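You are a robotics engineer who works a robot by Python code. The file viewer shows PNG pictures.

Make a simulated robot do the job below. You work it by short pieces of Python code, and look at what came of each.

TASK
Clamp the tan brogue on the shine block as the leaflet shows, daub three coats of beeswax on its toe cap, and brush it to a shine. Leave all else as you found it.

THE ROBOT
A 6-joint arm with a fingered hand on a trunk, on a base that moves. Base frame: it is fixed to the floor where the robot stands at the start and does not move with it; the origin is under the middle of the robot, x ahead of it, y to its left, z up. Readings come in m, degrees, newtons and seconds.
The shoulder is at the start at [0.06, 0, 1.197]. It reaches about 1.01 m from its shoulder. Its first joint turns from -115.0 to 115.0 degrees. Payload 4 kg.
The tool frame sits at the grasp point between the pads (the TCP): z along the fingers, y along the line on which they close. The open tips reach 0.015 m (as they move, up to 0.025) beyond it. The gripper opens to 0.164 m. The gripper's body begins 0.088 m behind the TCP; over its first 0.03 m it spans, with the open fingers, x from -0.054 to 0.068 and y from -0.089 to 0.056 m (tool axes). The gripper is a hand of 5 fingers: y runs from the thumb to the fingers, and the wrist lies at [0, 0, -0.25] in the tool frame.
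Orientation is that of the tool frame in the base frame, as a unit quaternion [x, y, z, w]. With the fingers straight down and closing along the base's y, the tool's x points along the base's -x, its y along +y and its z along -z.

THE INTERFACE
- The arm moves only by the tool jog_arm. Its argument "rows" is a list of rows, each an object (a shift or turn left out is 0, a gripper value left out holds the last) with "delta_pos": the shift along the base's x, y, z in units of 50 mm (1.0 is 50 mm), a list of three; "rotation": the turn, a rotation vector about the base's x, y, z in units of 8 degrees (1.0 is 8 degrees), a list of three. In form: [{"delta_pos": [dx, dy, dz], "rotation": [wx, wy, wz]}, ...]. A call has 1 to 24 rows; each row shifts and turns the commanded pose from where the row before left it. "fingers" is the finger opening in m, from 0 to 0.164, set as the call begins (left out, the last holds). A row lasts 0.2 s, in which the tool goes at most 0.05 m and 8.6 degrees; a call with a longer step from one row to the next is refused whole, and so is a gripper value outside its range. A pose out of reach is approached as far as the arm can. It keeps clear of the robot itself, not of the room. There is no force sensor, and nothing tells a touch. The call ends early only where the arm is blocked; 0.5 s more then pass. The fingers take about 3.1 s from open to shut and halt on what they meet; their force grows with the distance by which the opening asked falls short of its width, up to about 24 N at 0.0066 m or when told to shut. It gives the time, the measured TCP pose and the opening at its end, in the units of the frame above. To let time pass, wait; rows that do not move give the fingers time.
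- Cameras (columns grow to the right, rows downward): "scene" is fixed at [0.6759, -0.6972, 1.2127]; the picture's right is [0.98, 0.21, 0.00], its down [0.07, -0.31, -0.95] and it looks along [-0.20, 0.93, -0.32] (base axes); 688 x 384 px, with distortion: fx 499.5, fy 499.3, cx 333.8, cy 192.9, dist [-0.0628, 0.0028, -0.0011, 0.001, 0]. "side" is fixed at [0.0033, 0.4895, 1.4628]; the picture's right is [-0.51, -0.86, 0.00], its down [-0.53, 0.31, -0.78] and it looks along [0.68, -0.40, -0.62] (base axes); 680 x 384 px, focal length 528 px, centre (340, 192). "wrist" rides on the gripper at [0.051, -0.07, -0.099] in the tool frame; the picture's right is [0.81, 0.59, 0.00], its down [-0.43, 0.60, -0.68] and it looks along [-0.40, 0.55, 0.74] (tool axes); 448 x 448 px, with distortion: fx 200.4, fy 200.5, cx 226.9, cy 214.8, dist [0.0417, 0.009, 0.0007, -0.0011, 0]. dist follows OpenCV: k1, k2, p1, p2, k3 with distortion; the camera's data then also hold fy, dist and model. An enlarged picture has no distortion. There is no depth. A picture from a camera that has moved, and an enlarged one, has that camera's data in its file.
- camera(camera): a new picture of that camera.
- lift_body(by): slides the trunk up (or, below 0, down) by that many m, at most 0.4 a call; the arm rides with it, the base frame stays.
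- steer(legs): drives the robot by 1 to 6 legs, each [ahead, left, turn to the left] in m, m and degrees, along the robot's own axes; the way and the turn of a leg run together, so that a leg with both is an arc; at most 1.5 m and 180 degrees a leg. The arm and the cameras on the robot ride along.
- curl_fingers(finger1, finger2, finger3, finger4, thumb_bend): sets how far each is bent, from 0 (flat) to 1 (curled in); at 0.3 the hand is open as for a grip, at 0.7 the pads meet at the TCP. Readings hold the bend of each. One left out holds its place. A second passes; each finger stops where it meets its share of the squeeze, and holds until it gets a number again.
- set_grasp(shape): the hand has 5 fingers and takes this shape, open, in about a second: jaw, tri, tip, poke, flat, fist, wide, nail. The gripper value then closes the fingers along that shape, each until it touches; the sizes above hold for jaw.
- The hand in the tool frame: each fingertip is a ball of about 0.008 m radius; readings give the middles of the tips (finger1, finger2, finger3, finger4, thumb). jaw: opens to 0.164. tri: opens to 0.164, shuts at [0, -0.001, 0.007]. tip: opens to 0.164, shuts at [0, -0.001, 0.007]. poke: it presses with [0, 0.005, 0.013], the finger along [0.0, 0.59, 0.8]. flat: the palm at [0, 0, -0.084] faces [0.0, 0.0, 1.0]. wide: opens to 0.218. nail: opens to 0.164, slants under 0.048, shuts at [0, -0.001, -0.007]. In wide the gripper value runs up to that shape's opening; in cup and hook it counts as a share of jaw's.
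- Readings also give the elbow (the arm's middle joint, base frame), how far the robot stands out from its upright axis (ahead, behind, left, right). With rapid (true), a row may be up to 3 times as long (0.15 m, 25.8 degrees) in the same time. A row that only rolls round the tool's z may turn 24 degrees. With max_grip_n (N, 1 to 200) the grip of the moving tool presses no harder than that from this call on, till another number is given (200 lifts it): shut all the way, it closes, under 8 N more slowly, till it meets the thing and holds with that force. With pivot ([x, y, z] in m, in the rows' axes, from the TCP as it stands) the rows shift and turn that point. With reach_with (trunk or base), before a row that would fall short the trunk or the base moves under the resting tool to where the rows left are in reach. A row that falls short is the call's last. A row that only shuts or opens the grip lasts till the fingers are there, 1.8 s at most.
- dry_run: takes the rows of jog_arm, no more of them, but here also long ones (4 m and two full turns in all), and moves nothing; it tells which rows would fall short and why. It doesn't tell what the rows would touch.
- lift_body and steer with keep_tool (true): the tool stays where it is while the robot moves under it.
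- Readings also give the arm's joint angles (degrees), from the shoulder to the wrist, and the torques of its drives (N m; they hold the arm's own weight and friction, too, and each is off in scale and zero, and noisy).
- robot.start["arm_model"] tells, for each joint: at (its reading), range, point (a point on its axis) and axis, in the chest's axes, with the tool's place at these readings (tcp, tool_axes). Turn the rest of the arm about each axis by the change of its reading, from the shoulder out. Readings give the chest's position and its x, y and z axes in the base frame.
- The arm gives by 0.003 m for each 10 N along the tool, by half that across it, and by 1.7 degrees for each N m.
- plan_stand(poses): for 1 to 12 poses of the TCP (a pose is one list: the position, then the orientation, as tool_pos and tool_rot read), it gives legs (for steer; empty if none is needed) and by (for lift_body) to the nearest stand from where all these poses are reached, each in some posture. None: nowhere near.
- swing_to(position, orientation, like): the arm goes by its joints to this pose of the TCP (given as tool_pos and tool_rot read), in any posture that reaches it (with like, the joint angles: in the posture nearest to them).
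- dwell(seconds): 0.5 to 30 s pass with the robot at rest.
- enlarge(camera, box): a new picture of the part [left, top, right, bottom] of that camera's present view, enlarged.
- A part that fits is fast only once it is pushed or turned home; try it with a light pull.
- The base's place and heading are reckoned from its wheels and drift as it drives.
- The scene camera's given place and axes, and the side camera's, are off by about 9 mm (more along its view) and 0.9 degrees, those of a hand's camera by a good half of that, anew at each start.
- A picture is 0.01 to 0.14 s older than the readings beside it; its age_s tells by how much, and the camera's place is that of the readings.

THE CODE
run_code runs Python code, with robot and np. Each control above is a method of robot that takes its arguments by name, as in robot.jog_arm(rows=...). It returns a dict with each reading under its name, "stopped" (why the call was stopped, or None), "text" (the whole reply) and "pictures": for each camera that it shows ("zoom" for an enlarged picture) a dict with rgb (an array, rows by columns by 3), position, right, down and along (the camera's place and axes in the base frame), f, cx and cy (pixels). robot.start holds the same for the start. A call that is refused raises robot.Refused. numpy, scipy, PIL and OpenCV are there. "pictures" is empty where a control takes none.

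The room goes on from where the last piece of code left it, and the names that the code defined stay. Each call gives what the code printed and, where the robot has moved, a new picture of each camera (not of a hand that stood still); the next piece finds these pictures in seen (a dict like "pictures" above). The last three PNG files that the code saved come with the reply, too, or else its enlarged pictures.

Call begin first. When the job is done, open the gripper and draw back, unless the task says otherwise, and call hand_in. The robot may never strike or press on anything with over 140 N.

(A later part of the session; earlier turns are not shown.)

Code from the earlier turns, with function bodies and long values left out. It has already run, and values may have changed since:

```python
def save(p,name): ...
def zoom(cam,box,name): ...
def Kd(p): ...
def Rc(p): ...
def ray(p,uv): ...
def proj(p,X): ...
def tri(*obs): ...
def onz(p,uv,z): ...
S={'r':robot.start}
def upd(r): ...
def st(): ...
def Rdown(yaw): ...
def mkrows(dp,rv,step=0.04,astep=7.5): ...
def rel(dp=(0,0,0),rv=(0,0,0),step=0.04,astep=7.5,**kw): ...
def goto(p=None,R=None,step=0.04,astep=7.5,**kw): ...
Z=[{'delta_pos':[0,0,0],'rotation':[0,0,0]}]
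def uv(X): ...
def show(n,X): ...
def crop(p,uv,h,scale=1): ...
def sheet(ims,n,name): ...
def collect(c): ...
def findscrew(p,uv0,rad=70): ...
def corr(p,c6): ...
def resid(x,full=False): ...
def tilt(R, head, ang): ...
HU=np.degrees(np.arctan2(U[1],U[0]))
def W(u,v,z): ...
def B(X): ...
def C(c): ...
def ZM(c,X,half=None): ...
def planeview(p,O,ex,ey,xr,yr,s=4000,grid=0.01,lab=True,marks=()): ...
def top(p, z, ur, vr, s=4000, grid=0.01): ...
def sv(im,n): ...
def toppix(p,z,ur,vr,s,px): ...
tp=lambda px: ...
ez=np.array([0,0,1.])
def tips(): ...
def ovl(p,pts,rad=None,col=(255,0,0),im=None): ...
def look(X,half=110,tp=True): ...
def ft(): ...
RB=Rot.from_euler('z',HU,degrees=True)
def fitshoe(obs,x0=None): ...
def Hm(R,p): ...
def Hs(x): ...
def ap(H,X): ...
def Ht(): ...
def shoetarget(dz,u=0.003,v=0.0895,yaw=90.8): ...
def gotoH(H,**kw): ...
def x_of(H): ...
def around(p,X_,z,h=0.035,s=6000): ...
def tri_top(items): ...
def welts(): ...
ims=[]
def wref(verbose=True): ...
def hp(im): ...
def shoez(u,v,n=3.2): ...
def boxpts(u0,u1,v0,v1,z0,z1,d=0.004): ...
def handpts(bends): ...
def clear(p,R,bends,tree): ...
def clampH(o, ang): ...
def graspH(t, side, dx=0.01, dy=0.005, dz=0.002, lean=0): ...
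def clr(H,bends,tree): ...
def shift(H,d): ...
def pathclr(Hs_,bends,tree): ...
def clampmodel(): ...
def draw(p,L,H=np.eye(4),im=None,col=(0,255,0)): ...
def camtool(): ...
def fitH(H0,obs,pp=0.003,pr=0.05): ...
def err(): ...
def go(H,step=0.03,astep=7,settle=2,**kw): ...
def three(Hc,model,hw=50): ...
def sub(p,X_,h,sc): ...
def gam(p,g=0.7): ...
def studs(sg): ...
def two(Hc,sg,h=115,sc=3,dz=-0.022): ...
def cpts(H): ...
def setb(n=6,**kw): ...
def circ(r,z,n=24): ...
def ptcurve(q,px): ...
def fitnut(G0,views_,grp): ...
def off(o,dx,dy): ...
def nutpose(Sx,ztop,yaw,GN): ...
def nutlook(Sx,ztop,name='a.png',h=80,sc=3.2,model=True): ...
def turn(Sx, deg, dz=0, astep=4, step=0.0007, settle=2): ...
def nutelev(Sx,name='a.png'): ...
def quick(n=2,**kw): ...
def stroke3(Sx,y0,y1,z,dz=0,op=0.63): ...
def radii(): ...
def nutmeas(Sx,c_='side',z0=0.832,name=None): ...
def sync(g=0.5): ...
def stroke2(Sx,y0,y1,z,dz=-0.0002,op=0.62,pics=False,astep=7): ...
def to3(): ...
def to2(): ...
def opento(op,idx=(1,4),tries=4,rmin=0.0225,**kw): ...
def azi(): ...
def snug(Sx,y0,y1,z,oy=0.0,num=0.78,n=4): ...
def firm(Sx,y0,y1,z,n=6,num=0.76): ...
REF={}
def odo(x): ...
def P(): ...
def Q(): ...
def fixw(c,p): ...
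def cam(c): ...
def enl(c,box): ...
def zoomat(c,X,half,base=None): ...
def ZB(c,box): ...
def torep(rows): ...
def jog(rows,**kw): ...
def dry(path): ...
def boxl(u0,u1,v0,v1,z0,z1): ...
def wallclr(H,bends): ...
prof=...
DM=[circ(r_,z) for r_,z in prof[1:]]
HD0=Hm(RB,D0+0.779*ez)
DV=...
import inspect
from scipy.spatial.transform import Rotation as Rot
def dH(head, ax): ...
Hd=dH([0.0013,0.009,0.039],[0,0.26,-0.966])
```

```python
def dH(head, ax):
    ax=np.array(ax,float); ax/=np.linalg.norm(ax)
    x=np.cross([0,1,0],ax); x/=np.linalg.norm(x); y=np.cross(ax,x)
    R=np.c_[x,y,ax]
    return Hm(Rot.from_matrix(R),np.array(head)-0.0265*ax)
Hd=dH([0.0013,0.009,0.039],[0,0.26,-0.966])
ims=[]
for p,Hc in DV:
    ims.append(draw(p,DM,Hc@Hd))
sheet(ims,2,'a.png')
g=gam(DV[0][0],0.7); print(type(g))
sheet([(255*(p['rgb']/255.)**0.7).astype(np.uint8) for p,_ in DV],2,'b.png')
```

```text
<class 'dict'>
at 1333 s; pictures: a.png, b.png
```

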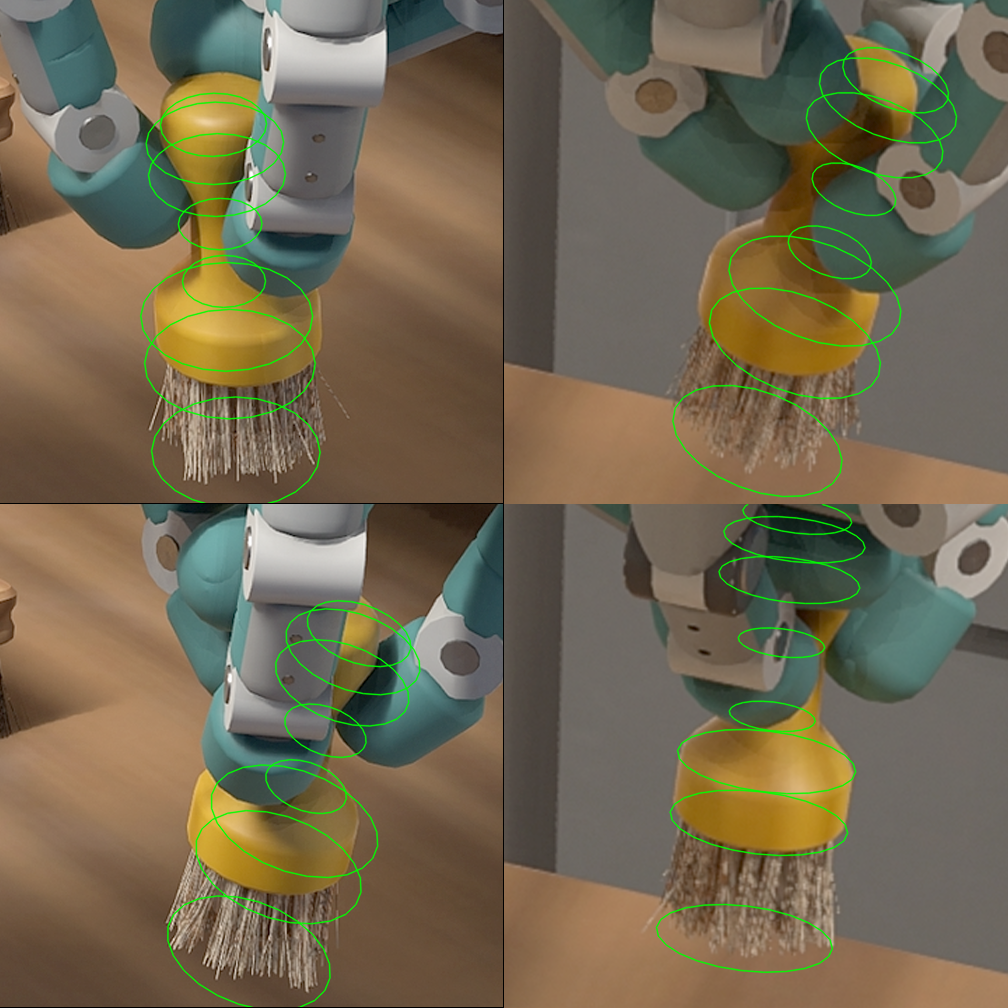

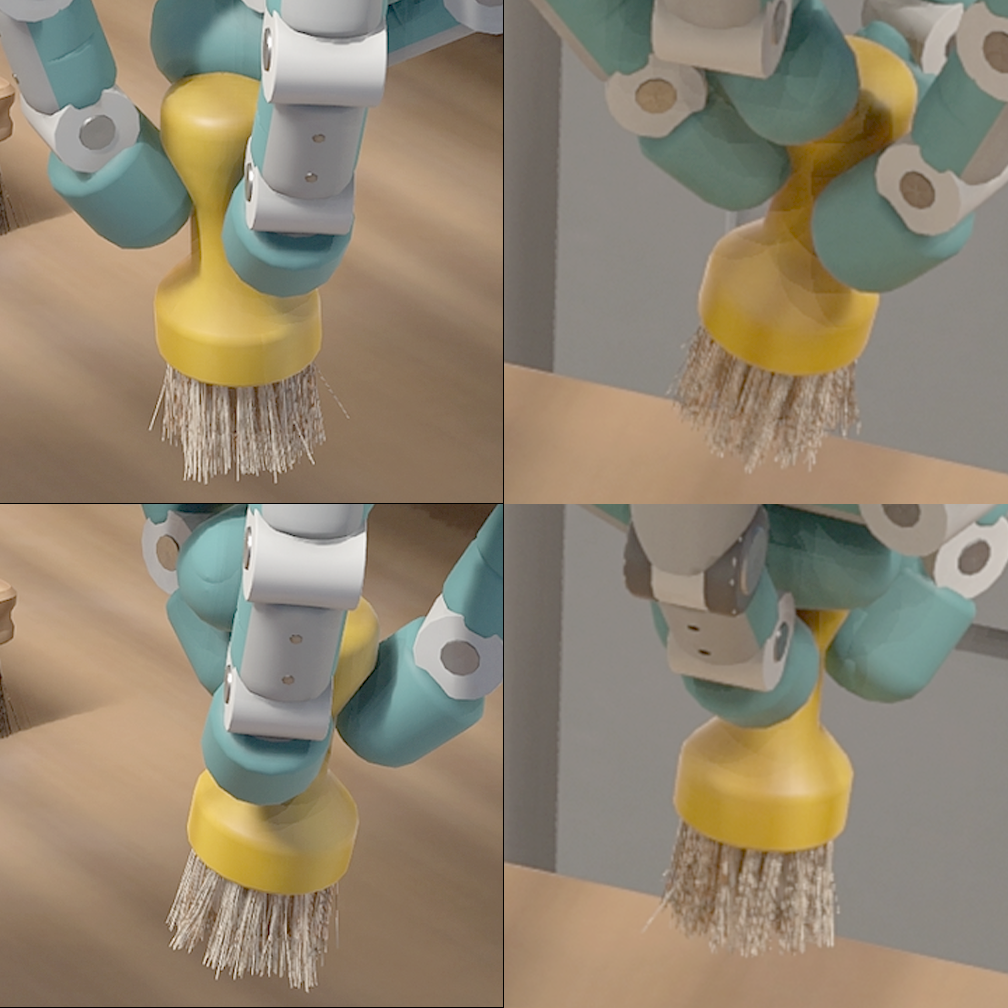

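```python
from scipy.optimize import least_squares
rim=[[(157,352),(175,372),(205,383),(240,386),(275,381),(305,367),(320,347)],
[(700,322),(715,345),(745,363),(780,373),(815,374),(848,367),(868,350)],
[(189,840),(205,863),(235,881),(270,891),(305,893),(335,884),(352,862)],
[(675,808),(695,830),(730,843),(770,850),(810,848),(838,838),(850,820)]]
sil=[[((156,310),'h'),((321,315),'h'),((161,115),'k'),((192,235),'n')],
[((703,290),'h'),((876,315),'h'),((917,95),'k')],
[((192,810),'h'),((357,830),'h'),((380,640),'k')],
[((677,780),'h'),((852,790),'h'),((823,680),'n')]]
off=[(0,0),(504,0),(0,504),(504,504)]
def dfit(views,rim,sil,off,x0,cw=1.0):
    def res(x):
        Hd=dH(x[:3],[x[3],x[4],-1]); out=[]
        rh,rk,rn=x[5:8]
        for i,(p,Hc) in enumerate(views):
            H=Hc@Hd
            ring=ap(H,circ(rh,0.021,360)); uv=np.array([proj(p,X) for X in ring])
            o=np.array(off[i])+x[8+2*i:10+2*i]
            for q in rim[i]:
                out.append(np.min(np.linalg.norm(uv-(np.array(q)-o),axis=1)))
            for q,k in sil[i]:
                r_=ray(p,np.array(q)-o); 
                if isinstance(r_,tuple): o_,d=r_
                else: o_,d=np.array(p['position']),r_
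                n=np.cross(d,H[:3,2]); n/=np.linalg.norm(n)
                out.append((abs(n@(H[:3,3]-o_))-{'h':rh,'k':rk,'n':rn}[k])*5500)
        out+=list(x[8:]/4*cw)
        out+=[(rk-0.0115)*1000,(rn-0.007)*1000]
        return np.array(out)
    s=least_squares(res,np.r_[x0,0.015,0.0115,0.007,np.zeros(2*len(views))],x_scale=np.r_[[1e-3]*3,.02,.02,[1e-3]*3,[3]*(2*len(views))],diff_step=None)
    return s
s=dfit(DV,rim,sil,off,[0.0013,0.009,0.036,0,0.2])
print(s.x.round(4), np.abs(s.fun).max(), s.fun.std())
Hd=dH(s.x[:3],[s.x[3],s.x[4],-1])
sheet([draw(p,DM,Hc@Hd) for p,Hc in DV],2,'a.png')
print(np.degrees(np.arctan(s.x[3:5])))
```

```text
Traceback (most recent call last):
  File "code126", line 33, in <module>
    s=dfit(DV,rim,sil,off,[0.0013,0.009,0.036,0,0.2])
  File "code126", line 31, in dfit
    s=least_squares(res,np.r_[x0,0.015,0.0115,0.007,np.zeros(2*len(views))],x_scale=np.r_[[1e-3]*3,.02,.02,[1e-3]*3,[3]*(2*len(views))],diff_step=None)
  File "code126", line 18, in res
    ring=ap(H,circ(rh,0.021,360)); uv=np.array([proj(p,X) for X in ring])
  File "code24", line 4, in ap
    def ap(H,X): return H[:3,:3]@X+H[:3,3]
                        ~~~~~~~~^~
ValueError: matmul: Input operand 1 has a mismatch in its core dimension 0, with gufunc signature (n?,k),(k,m?)->(n?,m?) (size 361 is different from 3)
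at 1333 s; pictures: none, as the robot has not moved
```

```python
def aps(H,X): return np.asarray(X)@H[:3,:3].T+H[:3,3]
p=DV[0][0]; print({k:(v if k!='rgb' else v.shape) for k,v in p.items()}); print(ray(p,(100,100)))
def projs(p,X):
    d=np.asarray(X)-np.array(p['position']); z=d@np.array(p['along'])
    return np.c_[p['cx']+p['f']*(d@np.array(p['right']))/z, p['cy']+p['f']*(d@np.array(p['down']))/z]
print(proj(p,np.array([0.717,0.007,0.86])),projs(p,[[0.717,0.007,0.86]]))
def dfit(views,rim,sil,off,x0,cw=1.0):
    def res(x):
        Hd=dH(x[:3],[x[3],x[4],-1]); out=[]
        rh,rk,rn=x[5:8]
        for i,(p,Hc) in enumerate(views):
            H=Hc@Hd
            uv=projs(p,aps(H,circ(rh,0.021,720)))
            o=np.array(off[i])+x[8+2*i:10+2*i]
            for q in rim[i]:
                D=uv-(np.array(q)-o); j=int(np.argmin(np.linalg.norm(D,axis=1)))%720
                t=uv[j+1]-uv[j]; t/=np.linalg.norm(t)
                out.append(D[j,0]*t[1]-D[j,1]*t[0])
            for q,k in sil[i]:
                qq=np.array(q)-o
                d=np.array(p['along'])+np.array(p['right'])*(qq[0]-p['cx'])/p['f']+np.array(p['down'])*(qq[1]-p['cy'])/p['f']; o_=np.array(p['position'])
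                n=np.cross(d,H[:3,2]); n/=np.linalg.norm(n)
                out.append((abs(n@(H[:3,3]-o_))-{'h':rh,'k':rk,'n':rn}[k])*5500)
        out+=list(x[8:]/4*cw)
        out+=[(rk-0.0115)*1000,(rn-0.007)*1000]
        return np.array(out)
    return least_squares(res,np.r_[x0,0.015,0.0115,0.007,np.zeros(2*len(views))],x_scale=np.r_[[1e-3]*3,.02,.02,[1e-3]*3,[3]*(2*len(views))])
s=dfit(DV,rim,sil,off,[0.0013,0.009,0.036,0,0.2])
print(s.x.round(4), np.abs(s.fun).max(), s.fun.std())
Hd=dH(s.x[:3],[s.x[3],s.x[4],-1])
sheet([draw(p,DM,Hc@Hd) for p,Hc in DV],2,'a.png')
print(np.degrees(np.arctan(s.x[3:5])))
```

```text
{'position': array([ 0.6824, -0.6975,  1.2161]), 'right': array([0.9774, 0.2112, 0.0064]), 'down': array([ 0.0748, -0.3175, -0.9453]), 'along': array([-0.1977,  0.9244, -0.3261]), 'f': 4157.72, 'cx': np.float64(-773.478678321404), 'cy': np.float64(-322.36428365178386), 'age_s': 0.083, 'rgb': (503, 503, 3)}
(array([ 0.6824, -0.6975,  1.2161]), array([ 0.0149,  0.9121, -0.4098]))
[[212.5321 309.4961]] [[212.5321 309.4961]]
[ 0.0006  0.0063  0.0349 -0.0398  0.1542  0.0146  0.0118  0.0072  3.0391
  2.0819  0.9171 -2.7105 -0.6018  1.5986  3.2109  0.1436] 2.6662878824328793 0.9035600832388978
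[-2.2773  8.7662]
at 1333 s; pictures: a.png
```

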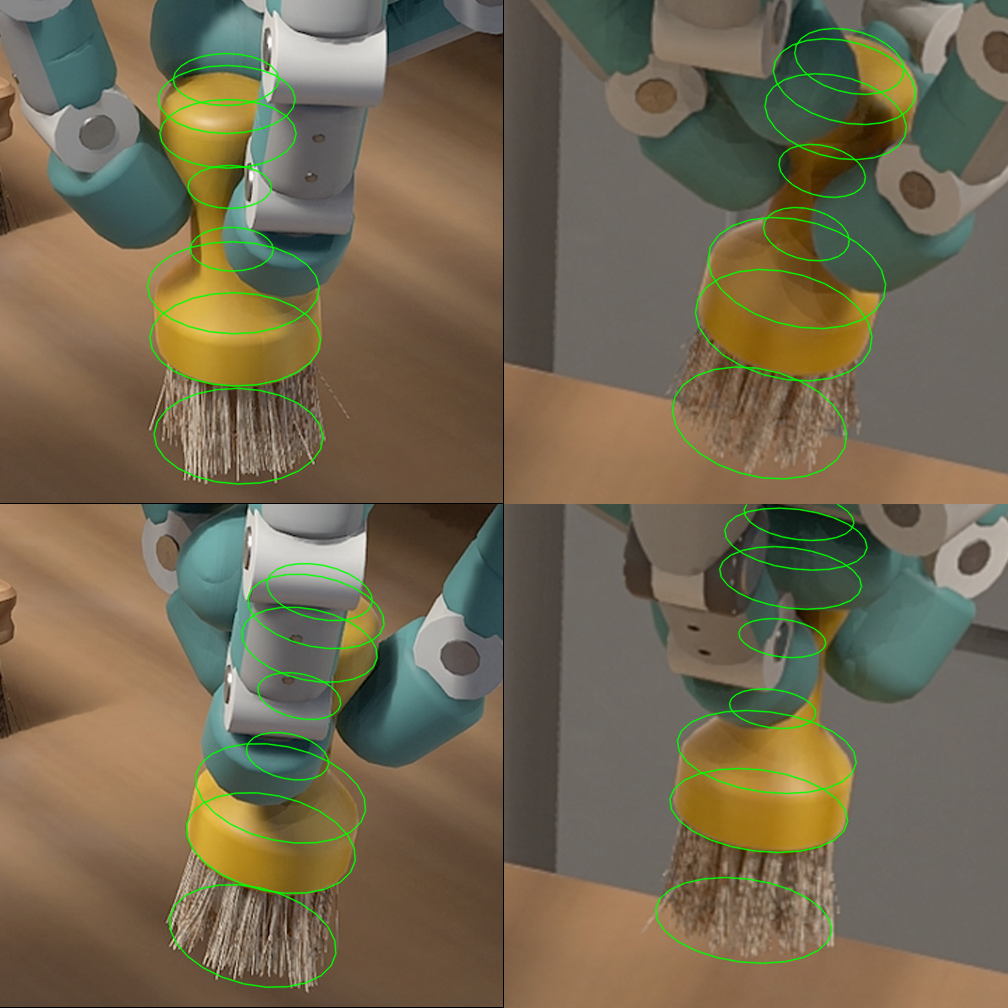

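```python
Rc=Rot.from_matrix(S['cmd'][:3,:3])
R0=Rdown(HU-90)
axw=R0.apply(Hd[:3,2])
rv=np.cross(axw,[0,0,1]); rv=rv/np.linalg.norm(rv)*np.arccos(axw[2])
RL=Rot.from_rotvec(rv)*R0
SP=W(0.11,-0.265,0.779)
def dpose(R,X): return Hm(R,X-R.apply(Hd[:3,3]))
go(dpose(RL,SP+[0,0,0.012]),step=0.015,astep=3)
sync(0.4); st()
H=Ht()@Hd
print(B(H[:3,3]),H[:3,2])
X=H[:3,3]+[0,0,0.03]
ps=[ZM('scene',X,30),ZM('side',X,30)]
sheet([draw(p,DM,S['cmd']@Hd) for p in ps]+[p['rgb'] for p in ps],2,'a.png')
```

```text
t 1334.2 pos [0.7135, 0.0126, 0.85] rot [0.938, 0.337, 0.009, 0.079] w 0.0114 j [-33.6, 46.8, 0.0, 98.5, -15.0, 36.7, 96.5] bend [0.86, 0.64, 0.63, 1.0, 0.77]
[ 0.1101 -0.2647  0.7901] [-0.0035 -0.0003  1.    ]
Traceback (most recent call last):
  File "code128", line 14, in <module>
    ps=[ZM('scene',X,30),ZM('side',X,30)]
        ~~^^^^^^^^^^^^^^
  File "code14", line 5, in ZM
    b=C(c); z=zoomat(c,X,half,b)
  File "code14", line 2, in C
    def C(c): return corr(cam(c),CAL[c])
                     ~~~~^^^^^^^^^^^^^^^
  File "code11", line 5, in corr
    R=Rc(p); u_,_,vt=np.linalg.svd(R); R=u_@vt
TypeError: 'scipy.spatial.transform._rotation.Rotation' object is not callable
at 1334 s; pictures: scene, wrist, side
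```

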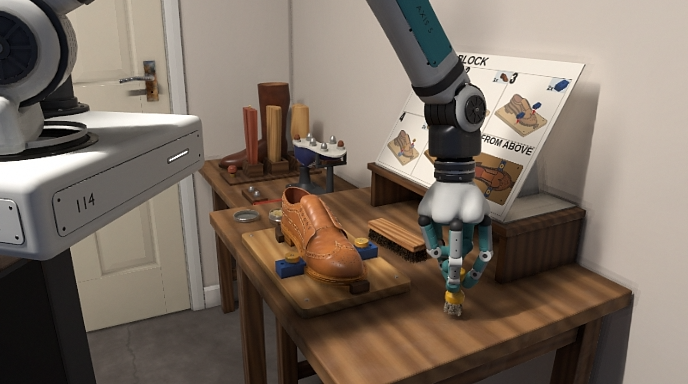

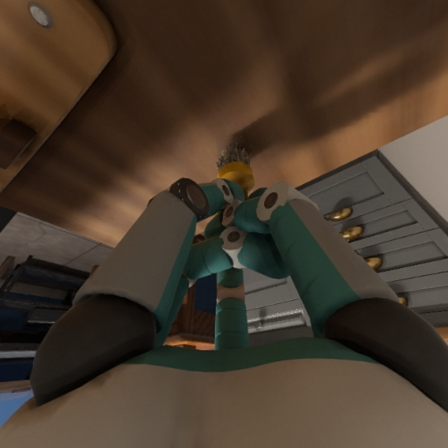

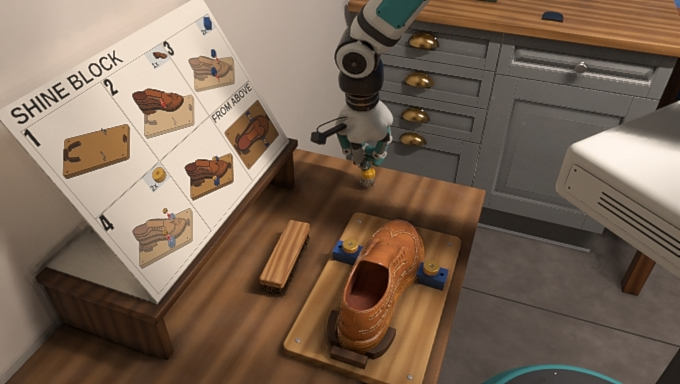

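```python
import dis, types
G=globals()
use={}
def names(co):
    out=[i.argval for i in dis.get_instructions(co) if i.opname=='LOAD_GLOBAL']
    for c in co.co_consts:
        if isinstance(c,types.CodeType): out+=names(c)
    return out
for k,v in list(G.items()):
    if isinstance(v,types.FunctionType) and v.__globals__ is G:
        for n in set(names(v.__code__)): use.setdefault(n,[]).append(k)
for n in ['Rc','s','g','p','H','X','rv','R0','rim','sil','off','ps','ims','Hd','RL','SP','axw','f','G','Rot','names','use','k','v','n']:
    if n in use: print(n,use[n])
print([ (i.opname,i.argval) for i in dis.get_instructions(corr) if i.opname not in('RESUME','PUSH_NULL','PRECALL')])
```

```text
Rc ['ray', 'proj', 'corr', 'planeview']
Hd ['dpose']
Rot ['Q', 'Rdown', 'jog', 'corr', 'tilt', 'fitshoe', 'Hs', 'shoetarget', 'gotoH', 'x_of', 'clampH', 'clr', 'pathclr', 'go', 'fitH', 'err', 'fitnut', 'nutpose', 'turn', 'sync', 'odo', 'dry', 'wallclr', 'dH']
names ['names']
[('LOAD_GLOBAL', 'Rc'), ('LOAD_FAST', 'p'), ('CALL', 1), ('STORE_FAST', 'R'), ('LOAD_GLOBAL', 'np'), ('LOAD_ATTR', 'linalg'), ('LOAD_ATTR', 'svd'), ('LOAD_FAST', 'R'), ('CALL', 1), ('UNPACK_SEQUENCE', 3), ('STORE_FAST_STORE_FAST', ('u_', '_')), ('STORE_FAST_LOAD_FAST', ('vt', 'u_')), ('LOAD_FAST', 'vt'), ('BINARY_OP', 4), ('STORE_FAST', 'R'), ('LOAD_GLOBAL', 'dict'), ('LOAD_FAST', 'p'), ('CALL', 1), ('STORE_FAST', 'q'), ('LOAD_GLOBAL', 'np'), ('LOAD_ATTR', 'array'), ('LOAD_FAST', 'p'), ('LOAD_CONST', 'position'), ('BINARY_SUBSCR', None), ('CALL', 1), ('LOAD_FAST_LOAD_FAST', ('R', 'c6')), ('LOAD_CONST', None), ('LOAD_CONST', 3), ('BINARY_SLICE', None), ('BINARY_OP', 4), ('BINARY_OP', 0), ('LOAD_FAST', 'q'), ('LOAD_CONST', 'position'), ('STORE_SUBSCR', None), ('LOAD_FAST', 'R'), ('LOAD_GLOBAL', 'Rot'), ('LOAD_ATTR',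 'from_rotvec'), ('LOAD_FAST', 'c6'), ('LOAD_CONST', 3), ('LOAD_CONST', None), ('BINARY_SLICE', None), ('CALL', 1), ('LOAD_ATTR', 'as_matrix'), ('CALL', 0), ('BINARY_OP', 4), ('STORE_FAST', 'R2'), ('LOAD_FAST', 'R2'), ('LOAD_ATTR', 'T'), ('UNPACK_SEQUENCE', 3), ('LOAD_FAST', 'q'), ('LOAD_CONST', 'right'), ('STORE_SUBSCR', None), ('LOAD_FAST', 'q'), ('LOAD_CONST', 'down'), ('STORE_SUBSCR', None), ('LOAD_FAST', 'q'), ('LOAD_CONST', 'along'), ('STORE_SUBSCR', None), ('LOAD_FAST', 'q'), ('RETURN_VALUE', None)]
at 1334 s; pictures: none, as the robot has not moved
```

```python
def Rc(p): return np.c_[p['right'],p['down'],p['along']].astype(float)
print(sorted(use.keys()))
H=Ht()@Hd
X=H[:3,3]+[0,0,0.03]
ps=[ZM('scene',X,30),ZM('side',X,30)]
sheet([draw(p,DM,S['cmd']@Hd) for p in ps]+[p['rgb'] for p in ps],2,'a.png')
```

```text
['B', 'C', 'C0', 'CAL', 'CS', 'FB', 'FJ', 'HU', 'Hd', 'Hm', 'Ht', 'Image', 'Kd', 'LP', 'P', 'Q', 'RB', 'Rc', 'Rdown', 'Rot', 'S', 'SCR', 'SM', 'SO', 'U', 'V', 'W', 'Z', 'ZM', 'ZT', 'abs', 'ap', 'aps', 'azi', 'bool', 'cam', 'circ', 'clear', 'corr', 'cpts', 'crop', 'cv2', 'dH', 'dict', 'dis', 'draw', 'enl', 'enumerate', 'err', 'ez', 'findscrew', 'fixw', 'float', 'ft', 'gam', 'go', 'goto', 'handpts', 'int', 'isinstance', 'jog', 'keys', 'least_squares', 'len', 'list', 'map', 'max', 'min', 'mkrows', 'names', 'np', 'nutmeas', 'opento', 'ovl', 'planeview', 'print', 'proj', 'projs', 'ptcurve', 'quick', 'radii', 'range', 'ray', 'robot', 'round', 'save', 'setb', 'sheet', 'shift', 'sub', 'sv', 'sync', 'tilt', 'tips', 'top', 'toppix', 'torep', 'tri', 'turn', 'types', 'upd', 'uv', 'views', 'wS', 'wref', 'zip', 'zoomat']
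at 1334 s; pictures: a.png
```

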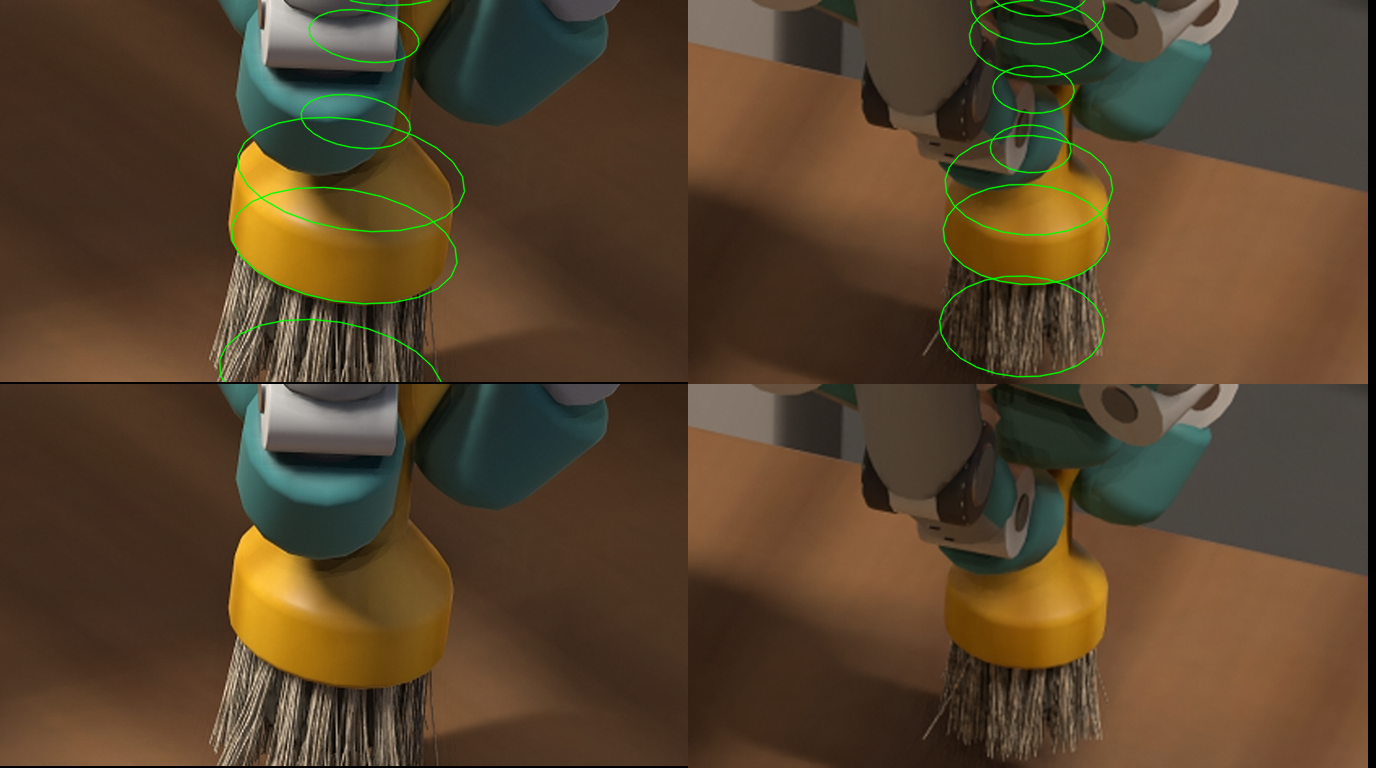

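```python
go(dpose(RL,SP+[0,0,0.003]),step=0.005,astep=3)
go(dpose(RL,SP+[0,0,-0.0003]),step=0.002,astep=3)
st()
T=np.array(tips()); print(T)
print('in dauber frame',aps(np.linalg.inv(Hd),T).round(4))
print(S['r'].keys())
H=Ht()@Hd
X=H[:3,3]+[0,0,0.04]
ps=[ZM('scene',X,50),ZM('side',X,55)]
sheet([draw(p,DM,S['cmd']@Hd) for p in ps]+[p['rgb'] for p in ps],2,'a.png')
```

```text
t 1336.1 pos [0.7145, 0.013, 0.8394] rot [0.938, 0.337, 0.007, 0.077] w 0.0114 j [-33.5, 48.3, 0.0, 98.0, -15.3, 35.7, 96.7] bend [0.86, 0.64, 0.63, 1.0, 0.77]
[[ 0.7113  0.0005  0.8595]
 [ 0.7388  0.0042  0.8327]
 [ 0.7212 -0.0129  0.8333]
 [ 0.7367  0.0226  0.8855]
 [ 0.7193  0.0096  0.8361]]
in dauber frame [[-0.6774  0.1241 -0.8167]
 [-0.706   0.1238 -0.7907]
 [-0.6883  0.1068 -0.7932]
 [-0.7018  0.1499 -0.84  ]
 [-0.6863  0.1295 -0.7925]]
dict_keys(['stopped', 'text', 't', 'tool_pos', 'tool_rot', 'width', 'shape', 'bend', 'fingertips', 'joint angles', 'joint torques', 'elbow', "joints allow a turn about the tool's z of", 'trunk travel left (down, up)', 'robot x, y, heading', 'stands out', 'chest position', 'chest axes', 'pictures'])
at 1336 s; pictures: scene, wrist, side, a.png
```

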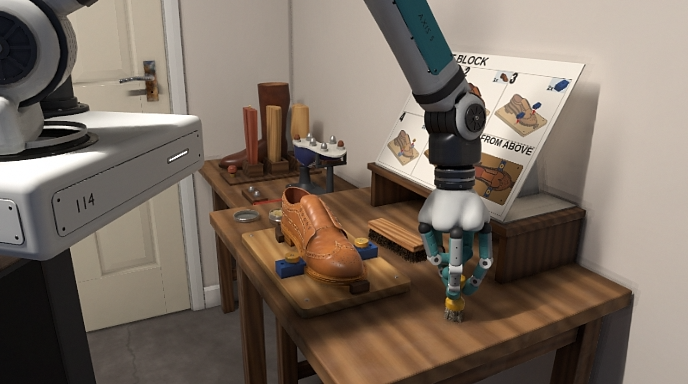

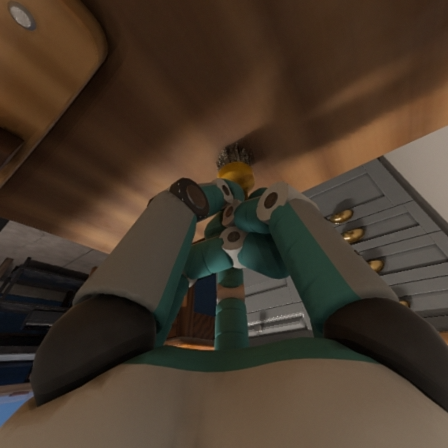

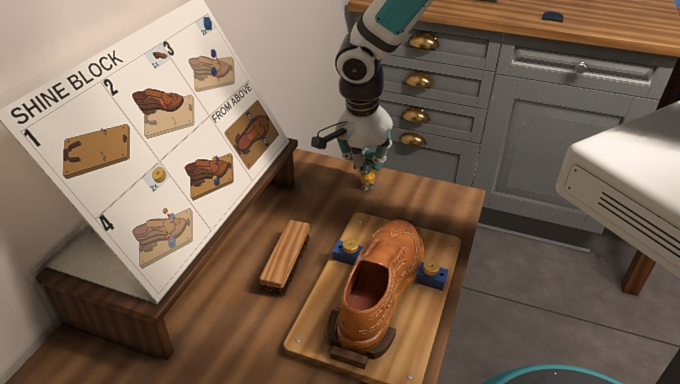

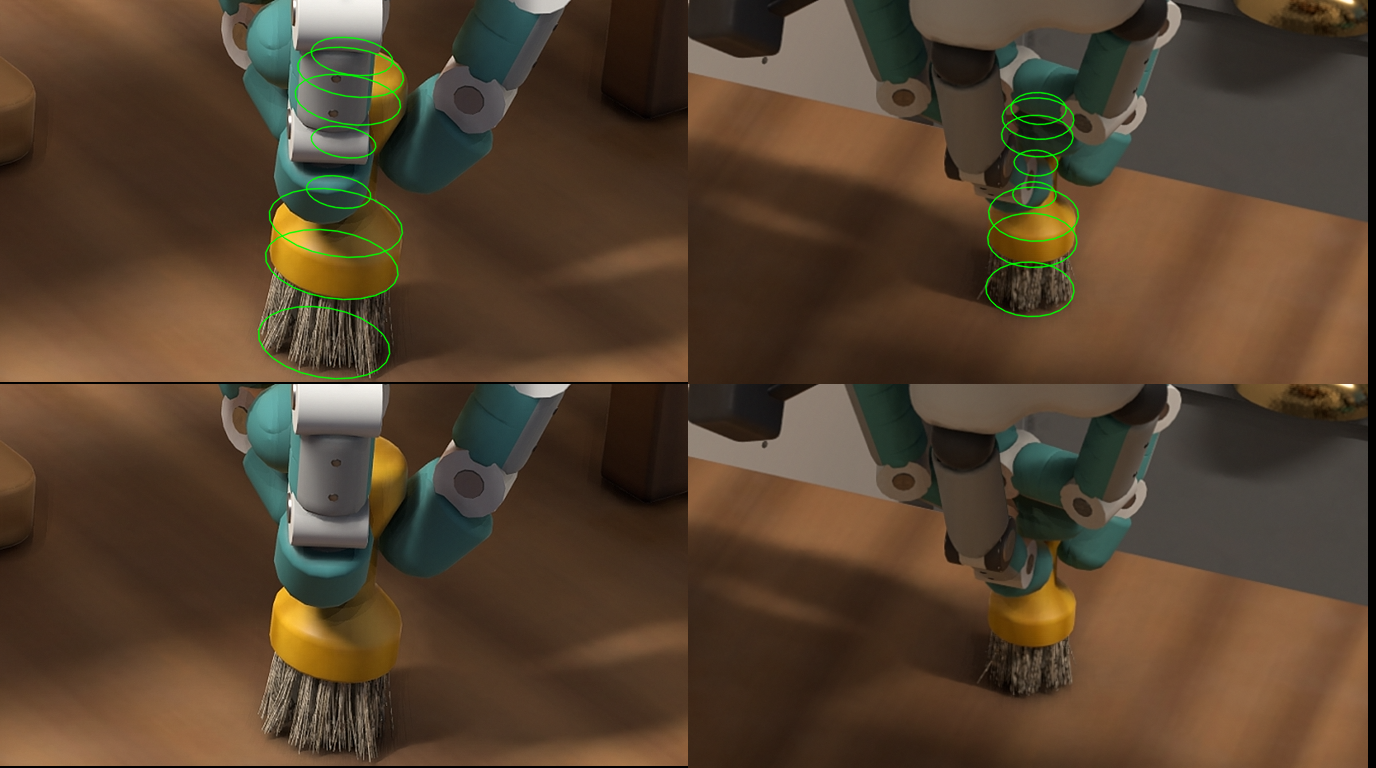

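```python
print(S['cmd'][:3,3])
go(dpose(RL,SP+[0,0,-0.0008]),step=0.002,astep=3); st()
jog(Z,max_grip_n=3); st()
upd(robot.curl_fingers(finger2=0.58,finger3=0.58,thumb_bend=0.66)); st(); print((np.array(tips())-SP).round(4))
X=SP+[0,0,0.04]
ps=[ZM('scene',X,50),ZM('side',X,55)]
sheet([draw(p,DM,Hm(RB,SP)) for p in ps]+[p['rgb'] for p in ps],2,'a.png')
```

```text
[0.7195 0.0084 0.8387]
t 1337.2 pos [0.7154, 0.0126, 0.8395] rot [0.938, 0.337, 0.007, 0.077] w 0.0146 j [-33.5, 48.4, 0.0, 98.0, -15.3, 35.6, 96.8] bend [0.86, 0.64, 0.63, 1.0, 0.71]
t 1337.5 pos [0.7154, 0.0126, 0.8395] rot [0.938, 0.337, 0.007, 0.077] w 0.0138 j [-33.5, 48.4, 0.0, 98.0, -15.3, 35.6, 96.8] bend [0.86, 0.64, 0.63, 1.0, 0.72]
t 1338.8 pos [0.7154, 0.0126, 0.8395] rot [0.938, 0.337, 0.007, 0.077] w 0.0173 j [-33.5, 48.4, 0.0, 98.0, -15.3, 35.6, 96.8] bend [0.85, 0.62, 0.61, 1.0, 0.7]
[[-0.0145  0.0015  0.0807]
 [ 0.018   0.0032  0.0543]
 [-0.0046 -0.0158  0.0557]
 [ 0.0112  0.0232  0.1085]
 [-0.0115  0.016   0.0523]]
at 1339 s; pictures: scene, wrist, side, a.png
```

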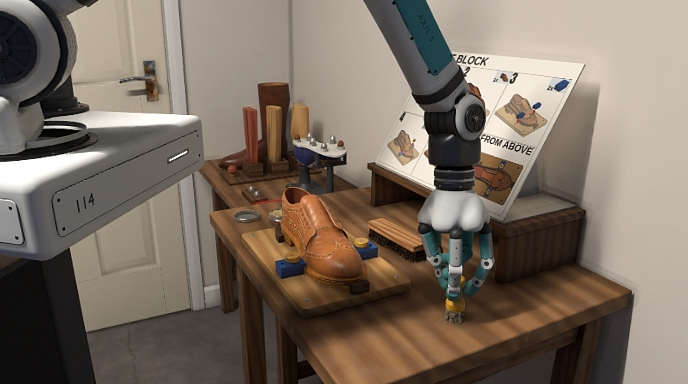

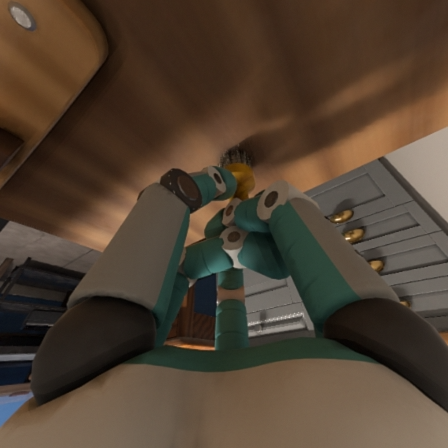

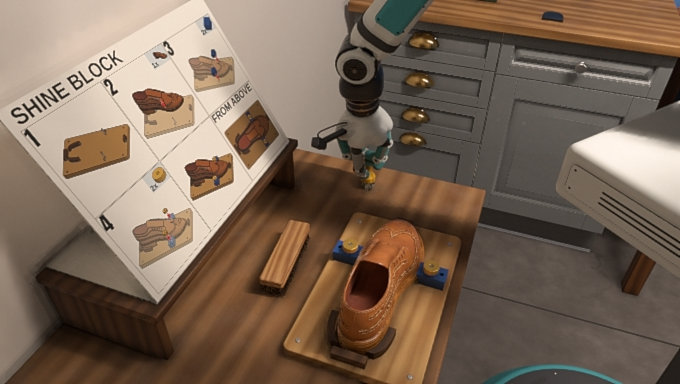

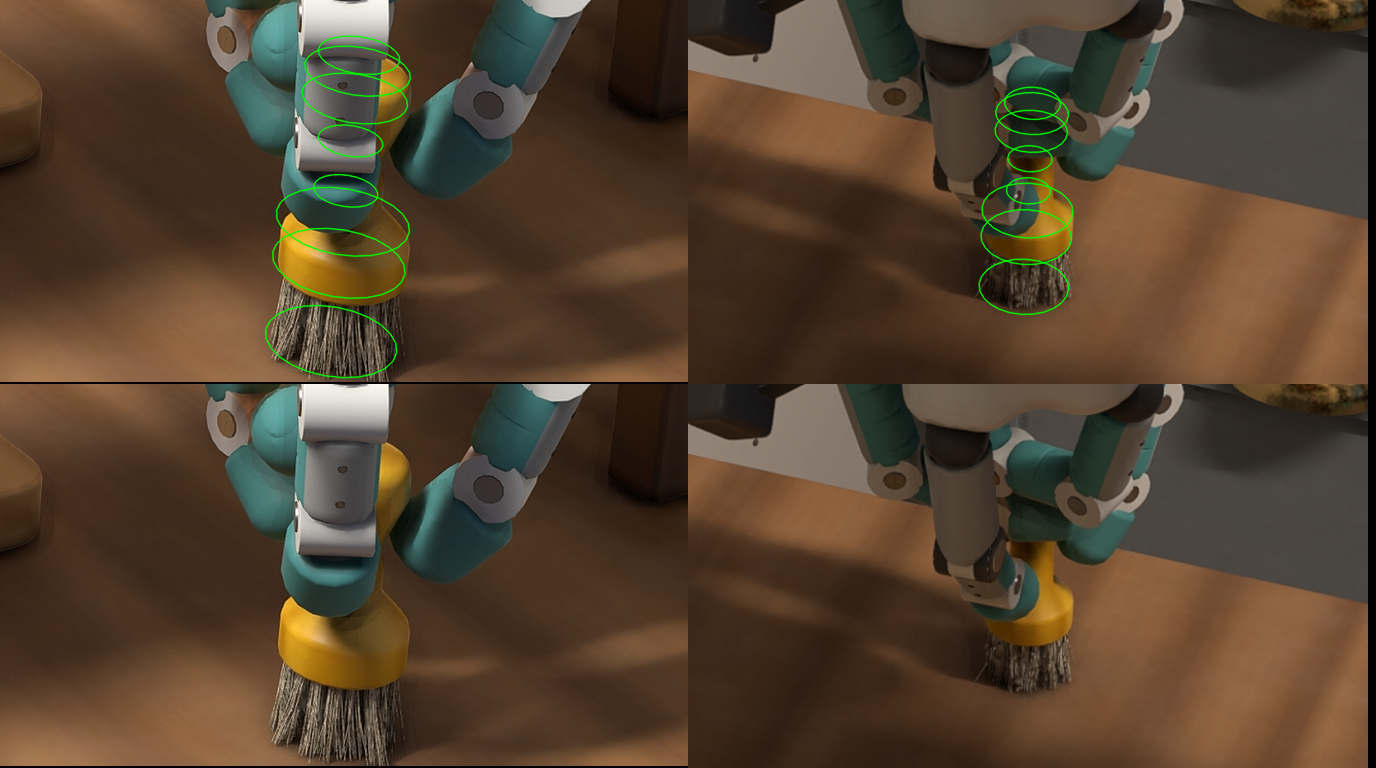

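```python
setb(finger2=0.52,finger3=0.52,thumb_bend=0.58); st(); T=np.array(tips())-SP; print(T.round(4), np.linalg.norm(T[:,:2],axis=1).round(4))
if min(np.linalg.norm(T[[1,2,4],:2],axis=1))>0.025:
    go(shift(S['cmd'],[0,0,0.006]),step=0.003)
    go(shift(S['cmd'],[0,0,0.07]),step=0.012)
    go(Hm(Rdown(HU-90),SP+[0,0,0.14]))
    st()
X=SP+[0,0,0.04]
ps=[ZM('scene',X,50),ZM('side',X,55)]
sheet([draw(p,DM,Hm(RB,SP)) for p in ps]+[p['rgb'] for p in ps],2,'a.png')
```

```text
t 1343.1 pos [0.7154, 0.0126, 0.8395] rot [0.938, 0.337, 0.007, 0.077] w 0.0353 j [-33.5, 48.4, 0.0, 98.0, -15.3, 35.6, 96.8] bend [0.85, 0.56, 0.55, 1.0, 0.58]
[[-0.0145  0.0015  0.0807]
 [ 0.0299 -0.0008  0.0557]
 [-0.0031 -0.0287  0.056 ]
 [ 0.0112  0.0232  0.1085]
 [-0.0275  0.0357  0.0473]] [0.0146 0.0299 0.0289 0.0257 0.045 ]
t 1347.7 pos [0.7217, 0.0033, 0.9182] rot [0.941, 0.338, 0.002, 0.0] w 0.0353 j [-28.3, 38.1, 0.0, 101.0, 0.0, 40.6, 79.0] bend [0.85, 0.5, 0.49, 1.0, 0.58]
at 1348 s; pictures: scene, wrist, side, a.png
```

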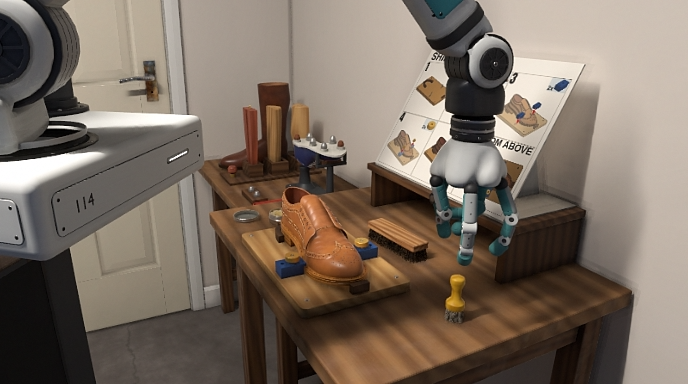

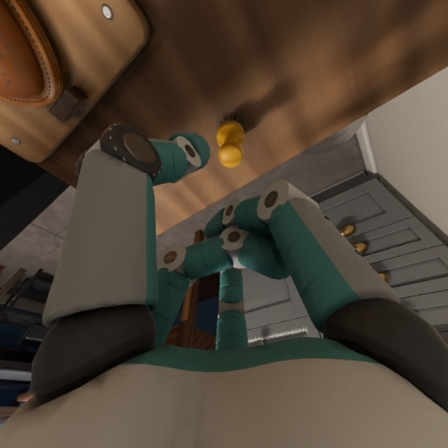

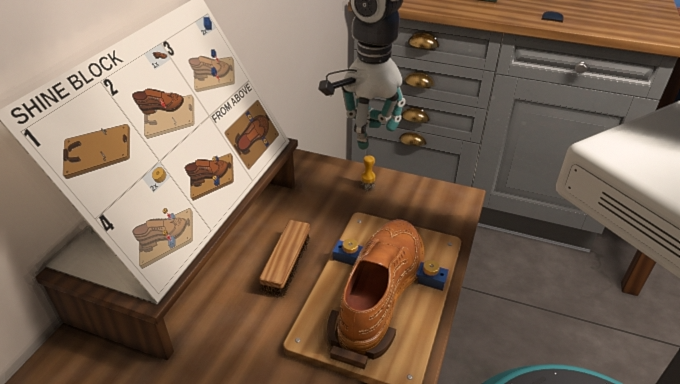

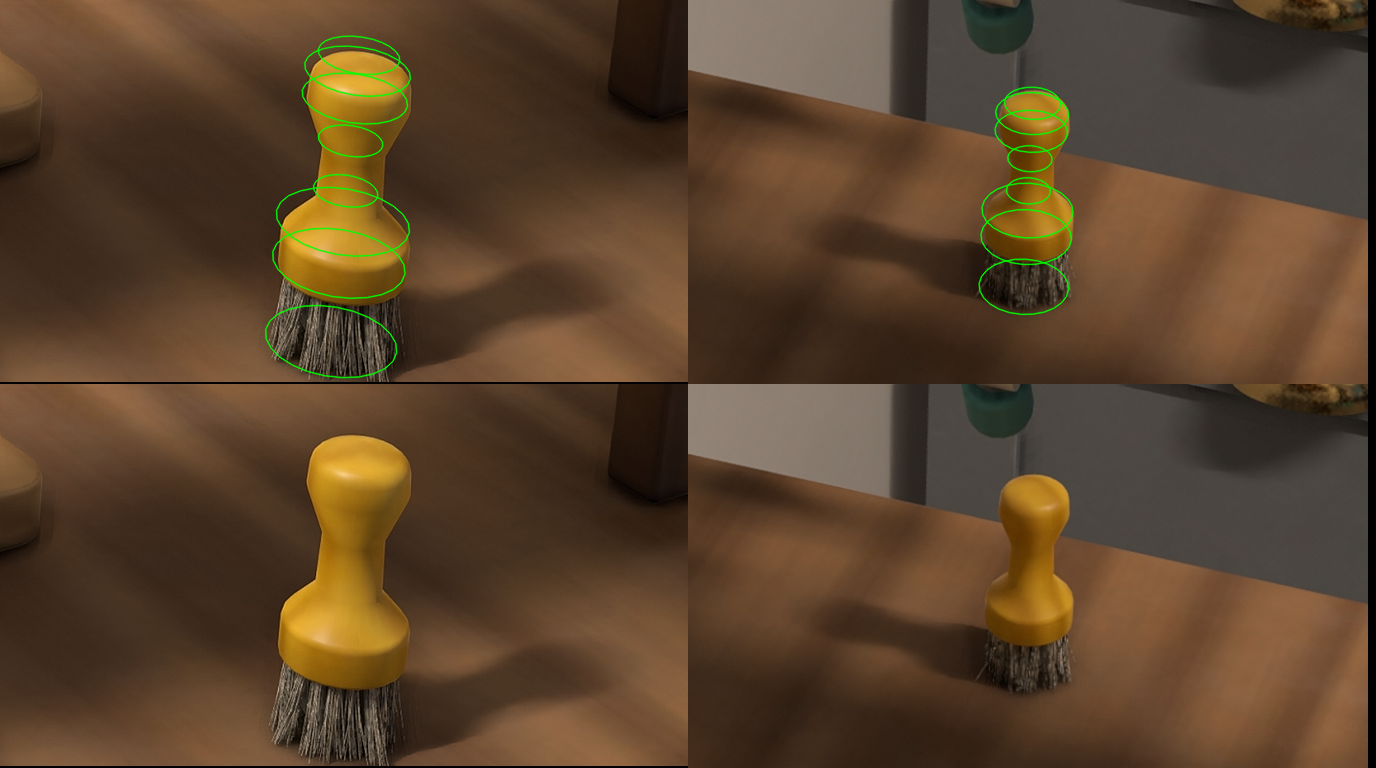

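```python
jog(Z,max_grip_n=200)
setb(finger1=0.5); st()
setb(finger4=0.5); st()
upd(robot.set_grasp(shape='jaw')); st()
TIN=W(0.0145,0.2255,0.80)
ps=[ZM('scene',TIN,40),ZM('side',TIN,60),ZM('scene',W(0.172,0,0.81),55),ZM('side',W(0.172,0,0.81),80)]
sheet([gam(p,0.75)['rgb'] for p in ps],2,'a.png')
```

```text
t 1352.0 pos [0.7217, 0.0033, 0.9182] rot [0.941, 0.338, 0.002, 0.0] w 0.0354 j [-28.3, 38.1, 0.0, 101.0, 0.0, 40.6, 79.0] bend [0.5, 0.52, 0.52, 1.0, 0.57]
t 1355.8 pos [0.7217, 0.0033, 0.9182] rot [0.941, 0.338, 0.002, 0.0] w 0.0354 j [-28.3, 38.1, 0.0, 101.0, 0.0, 40.6, 79.0] bend [0.5, 0.52, 0.52, 0.5, 0.57]
t 1356.7 pos [0.7217, 0.0033, 0.9182] rot [0.941, 0.338, 0.002, 0.0] w 0.157 j [-28.3, 38.1, 0.0, 101.0, 0.0, 40.6, 79.0] bend [0.3, 0.31, 0.3, 0.3, 0.32]
Traceback (most recent call last):
  File "code134", line 8, in <module>
    sheet([gam(p,0.75)['rgb'] for p in ps],2,'a.png')
           ~~~^^^^^^^^
  File "code48", line 7, in gam
    def gam(p,g=0.7): q=dict(p); q['rgb']=(255*(p['rgb']/255.)**g).astype(np.uint8); return q
                        ~~~~^^^
TypeError: 'NoneType' object is not iterable
at 1357 s; pictures: scene, wrist, side, 1999_zoom.png, 2002_zoom.png, 2004_zoom.png
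```

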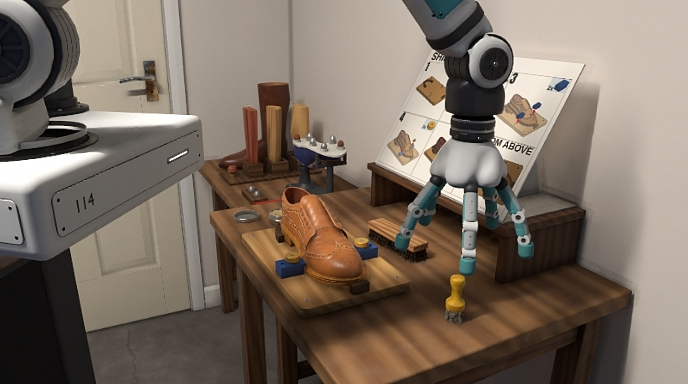

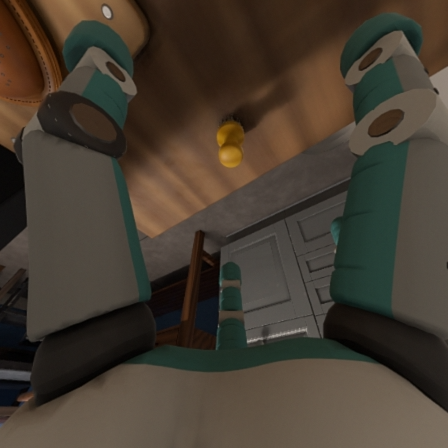

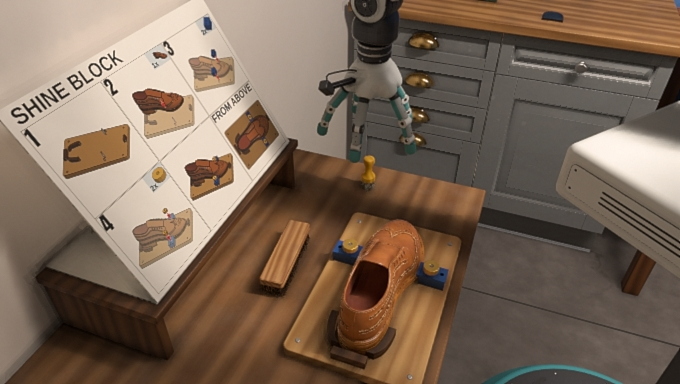

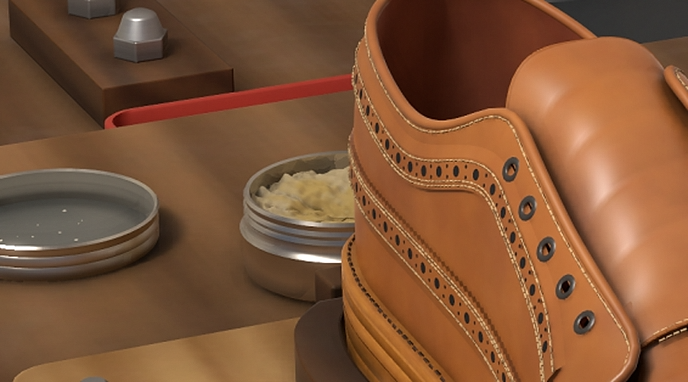

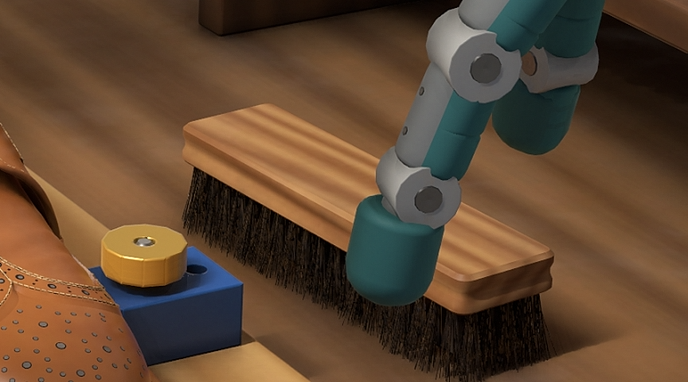

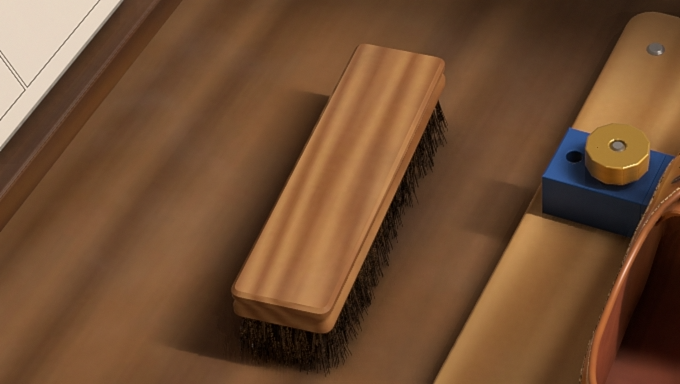

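```python
REF['brush_scene']=ps[2]; REF['brush_side']=ps[3]
cs=[((466,283),(445,58)),((553,252),(358,44)),((268,103),(232,292)),((185,125),(328,313))]
BC=[]
for a,b in cs:
    r_=tri((ps[2],a),(ps[3],b)); print(r_); 
    X=r_[0] if isinstance(r_,tuple) else r_
    BC.append(B(X))
BC=np.array(BC); print(BC.round(4), BC.mean(0))
jog(Z*6,fingers=0.07); st()
path=[Hm(Rdown(HU-90),W(0.09,-0.26,1.02)),Hm(Rdown(HU-30),W(0.03,-0.05,1.02)),Hm(Rdown(HU),W(0.0,0.23,1.02)),Hm(Rdown(HU),W(0.0,0.24,0.92))]
print(dry(path))
```

```text
(array([0.6521, 0.1712, 0.8139]), [0.0001, 0.0001])
(array([0.6777, 0.1996, 0.8145]), [0.0004, 0.0004])
(array([0.5749, 0.3029, 0.8148]), [0.0001, 0.0001])
(array([0.5488, 0.2759, 0.8143]), [0.0008, 0.0008])
[[ 0.1614 -0.0846  0.8139]
 [ 0.1991 -0.0787  0.8145]
 [ 0.1847  0.0663  0.8148]
 [ 0.1473  0.0618  0.8143]] [ 0.1731 -0.0088  0.8144]
t 1360.0 pos [0.7217, 0.0033, 0.9182] rot [0.941, 0.338, 0.002, 0.0] w 0.07 j [-28.3, 38.1, 0.0, 101.0, 0.0, 40.6, 79.0] bend [0.53, 0.53, 0.53, 0.53, 0.53]
every row is in reach
fingertips at the last pose, as now bent (base frame): [[0.299, 0.356, 0.812], [0.346, 0.374, 0.812], [0.378, 0.335, 0.813], [0.351, 0.293, 0.812], [0.302, 0.305, 0.813]]
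None
at 1360 s; pictures: scene, wrist, side
```

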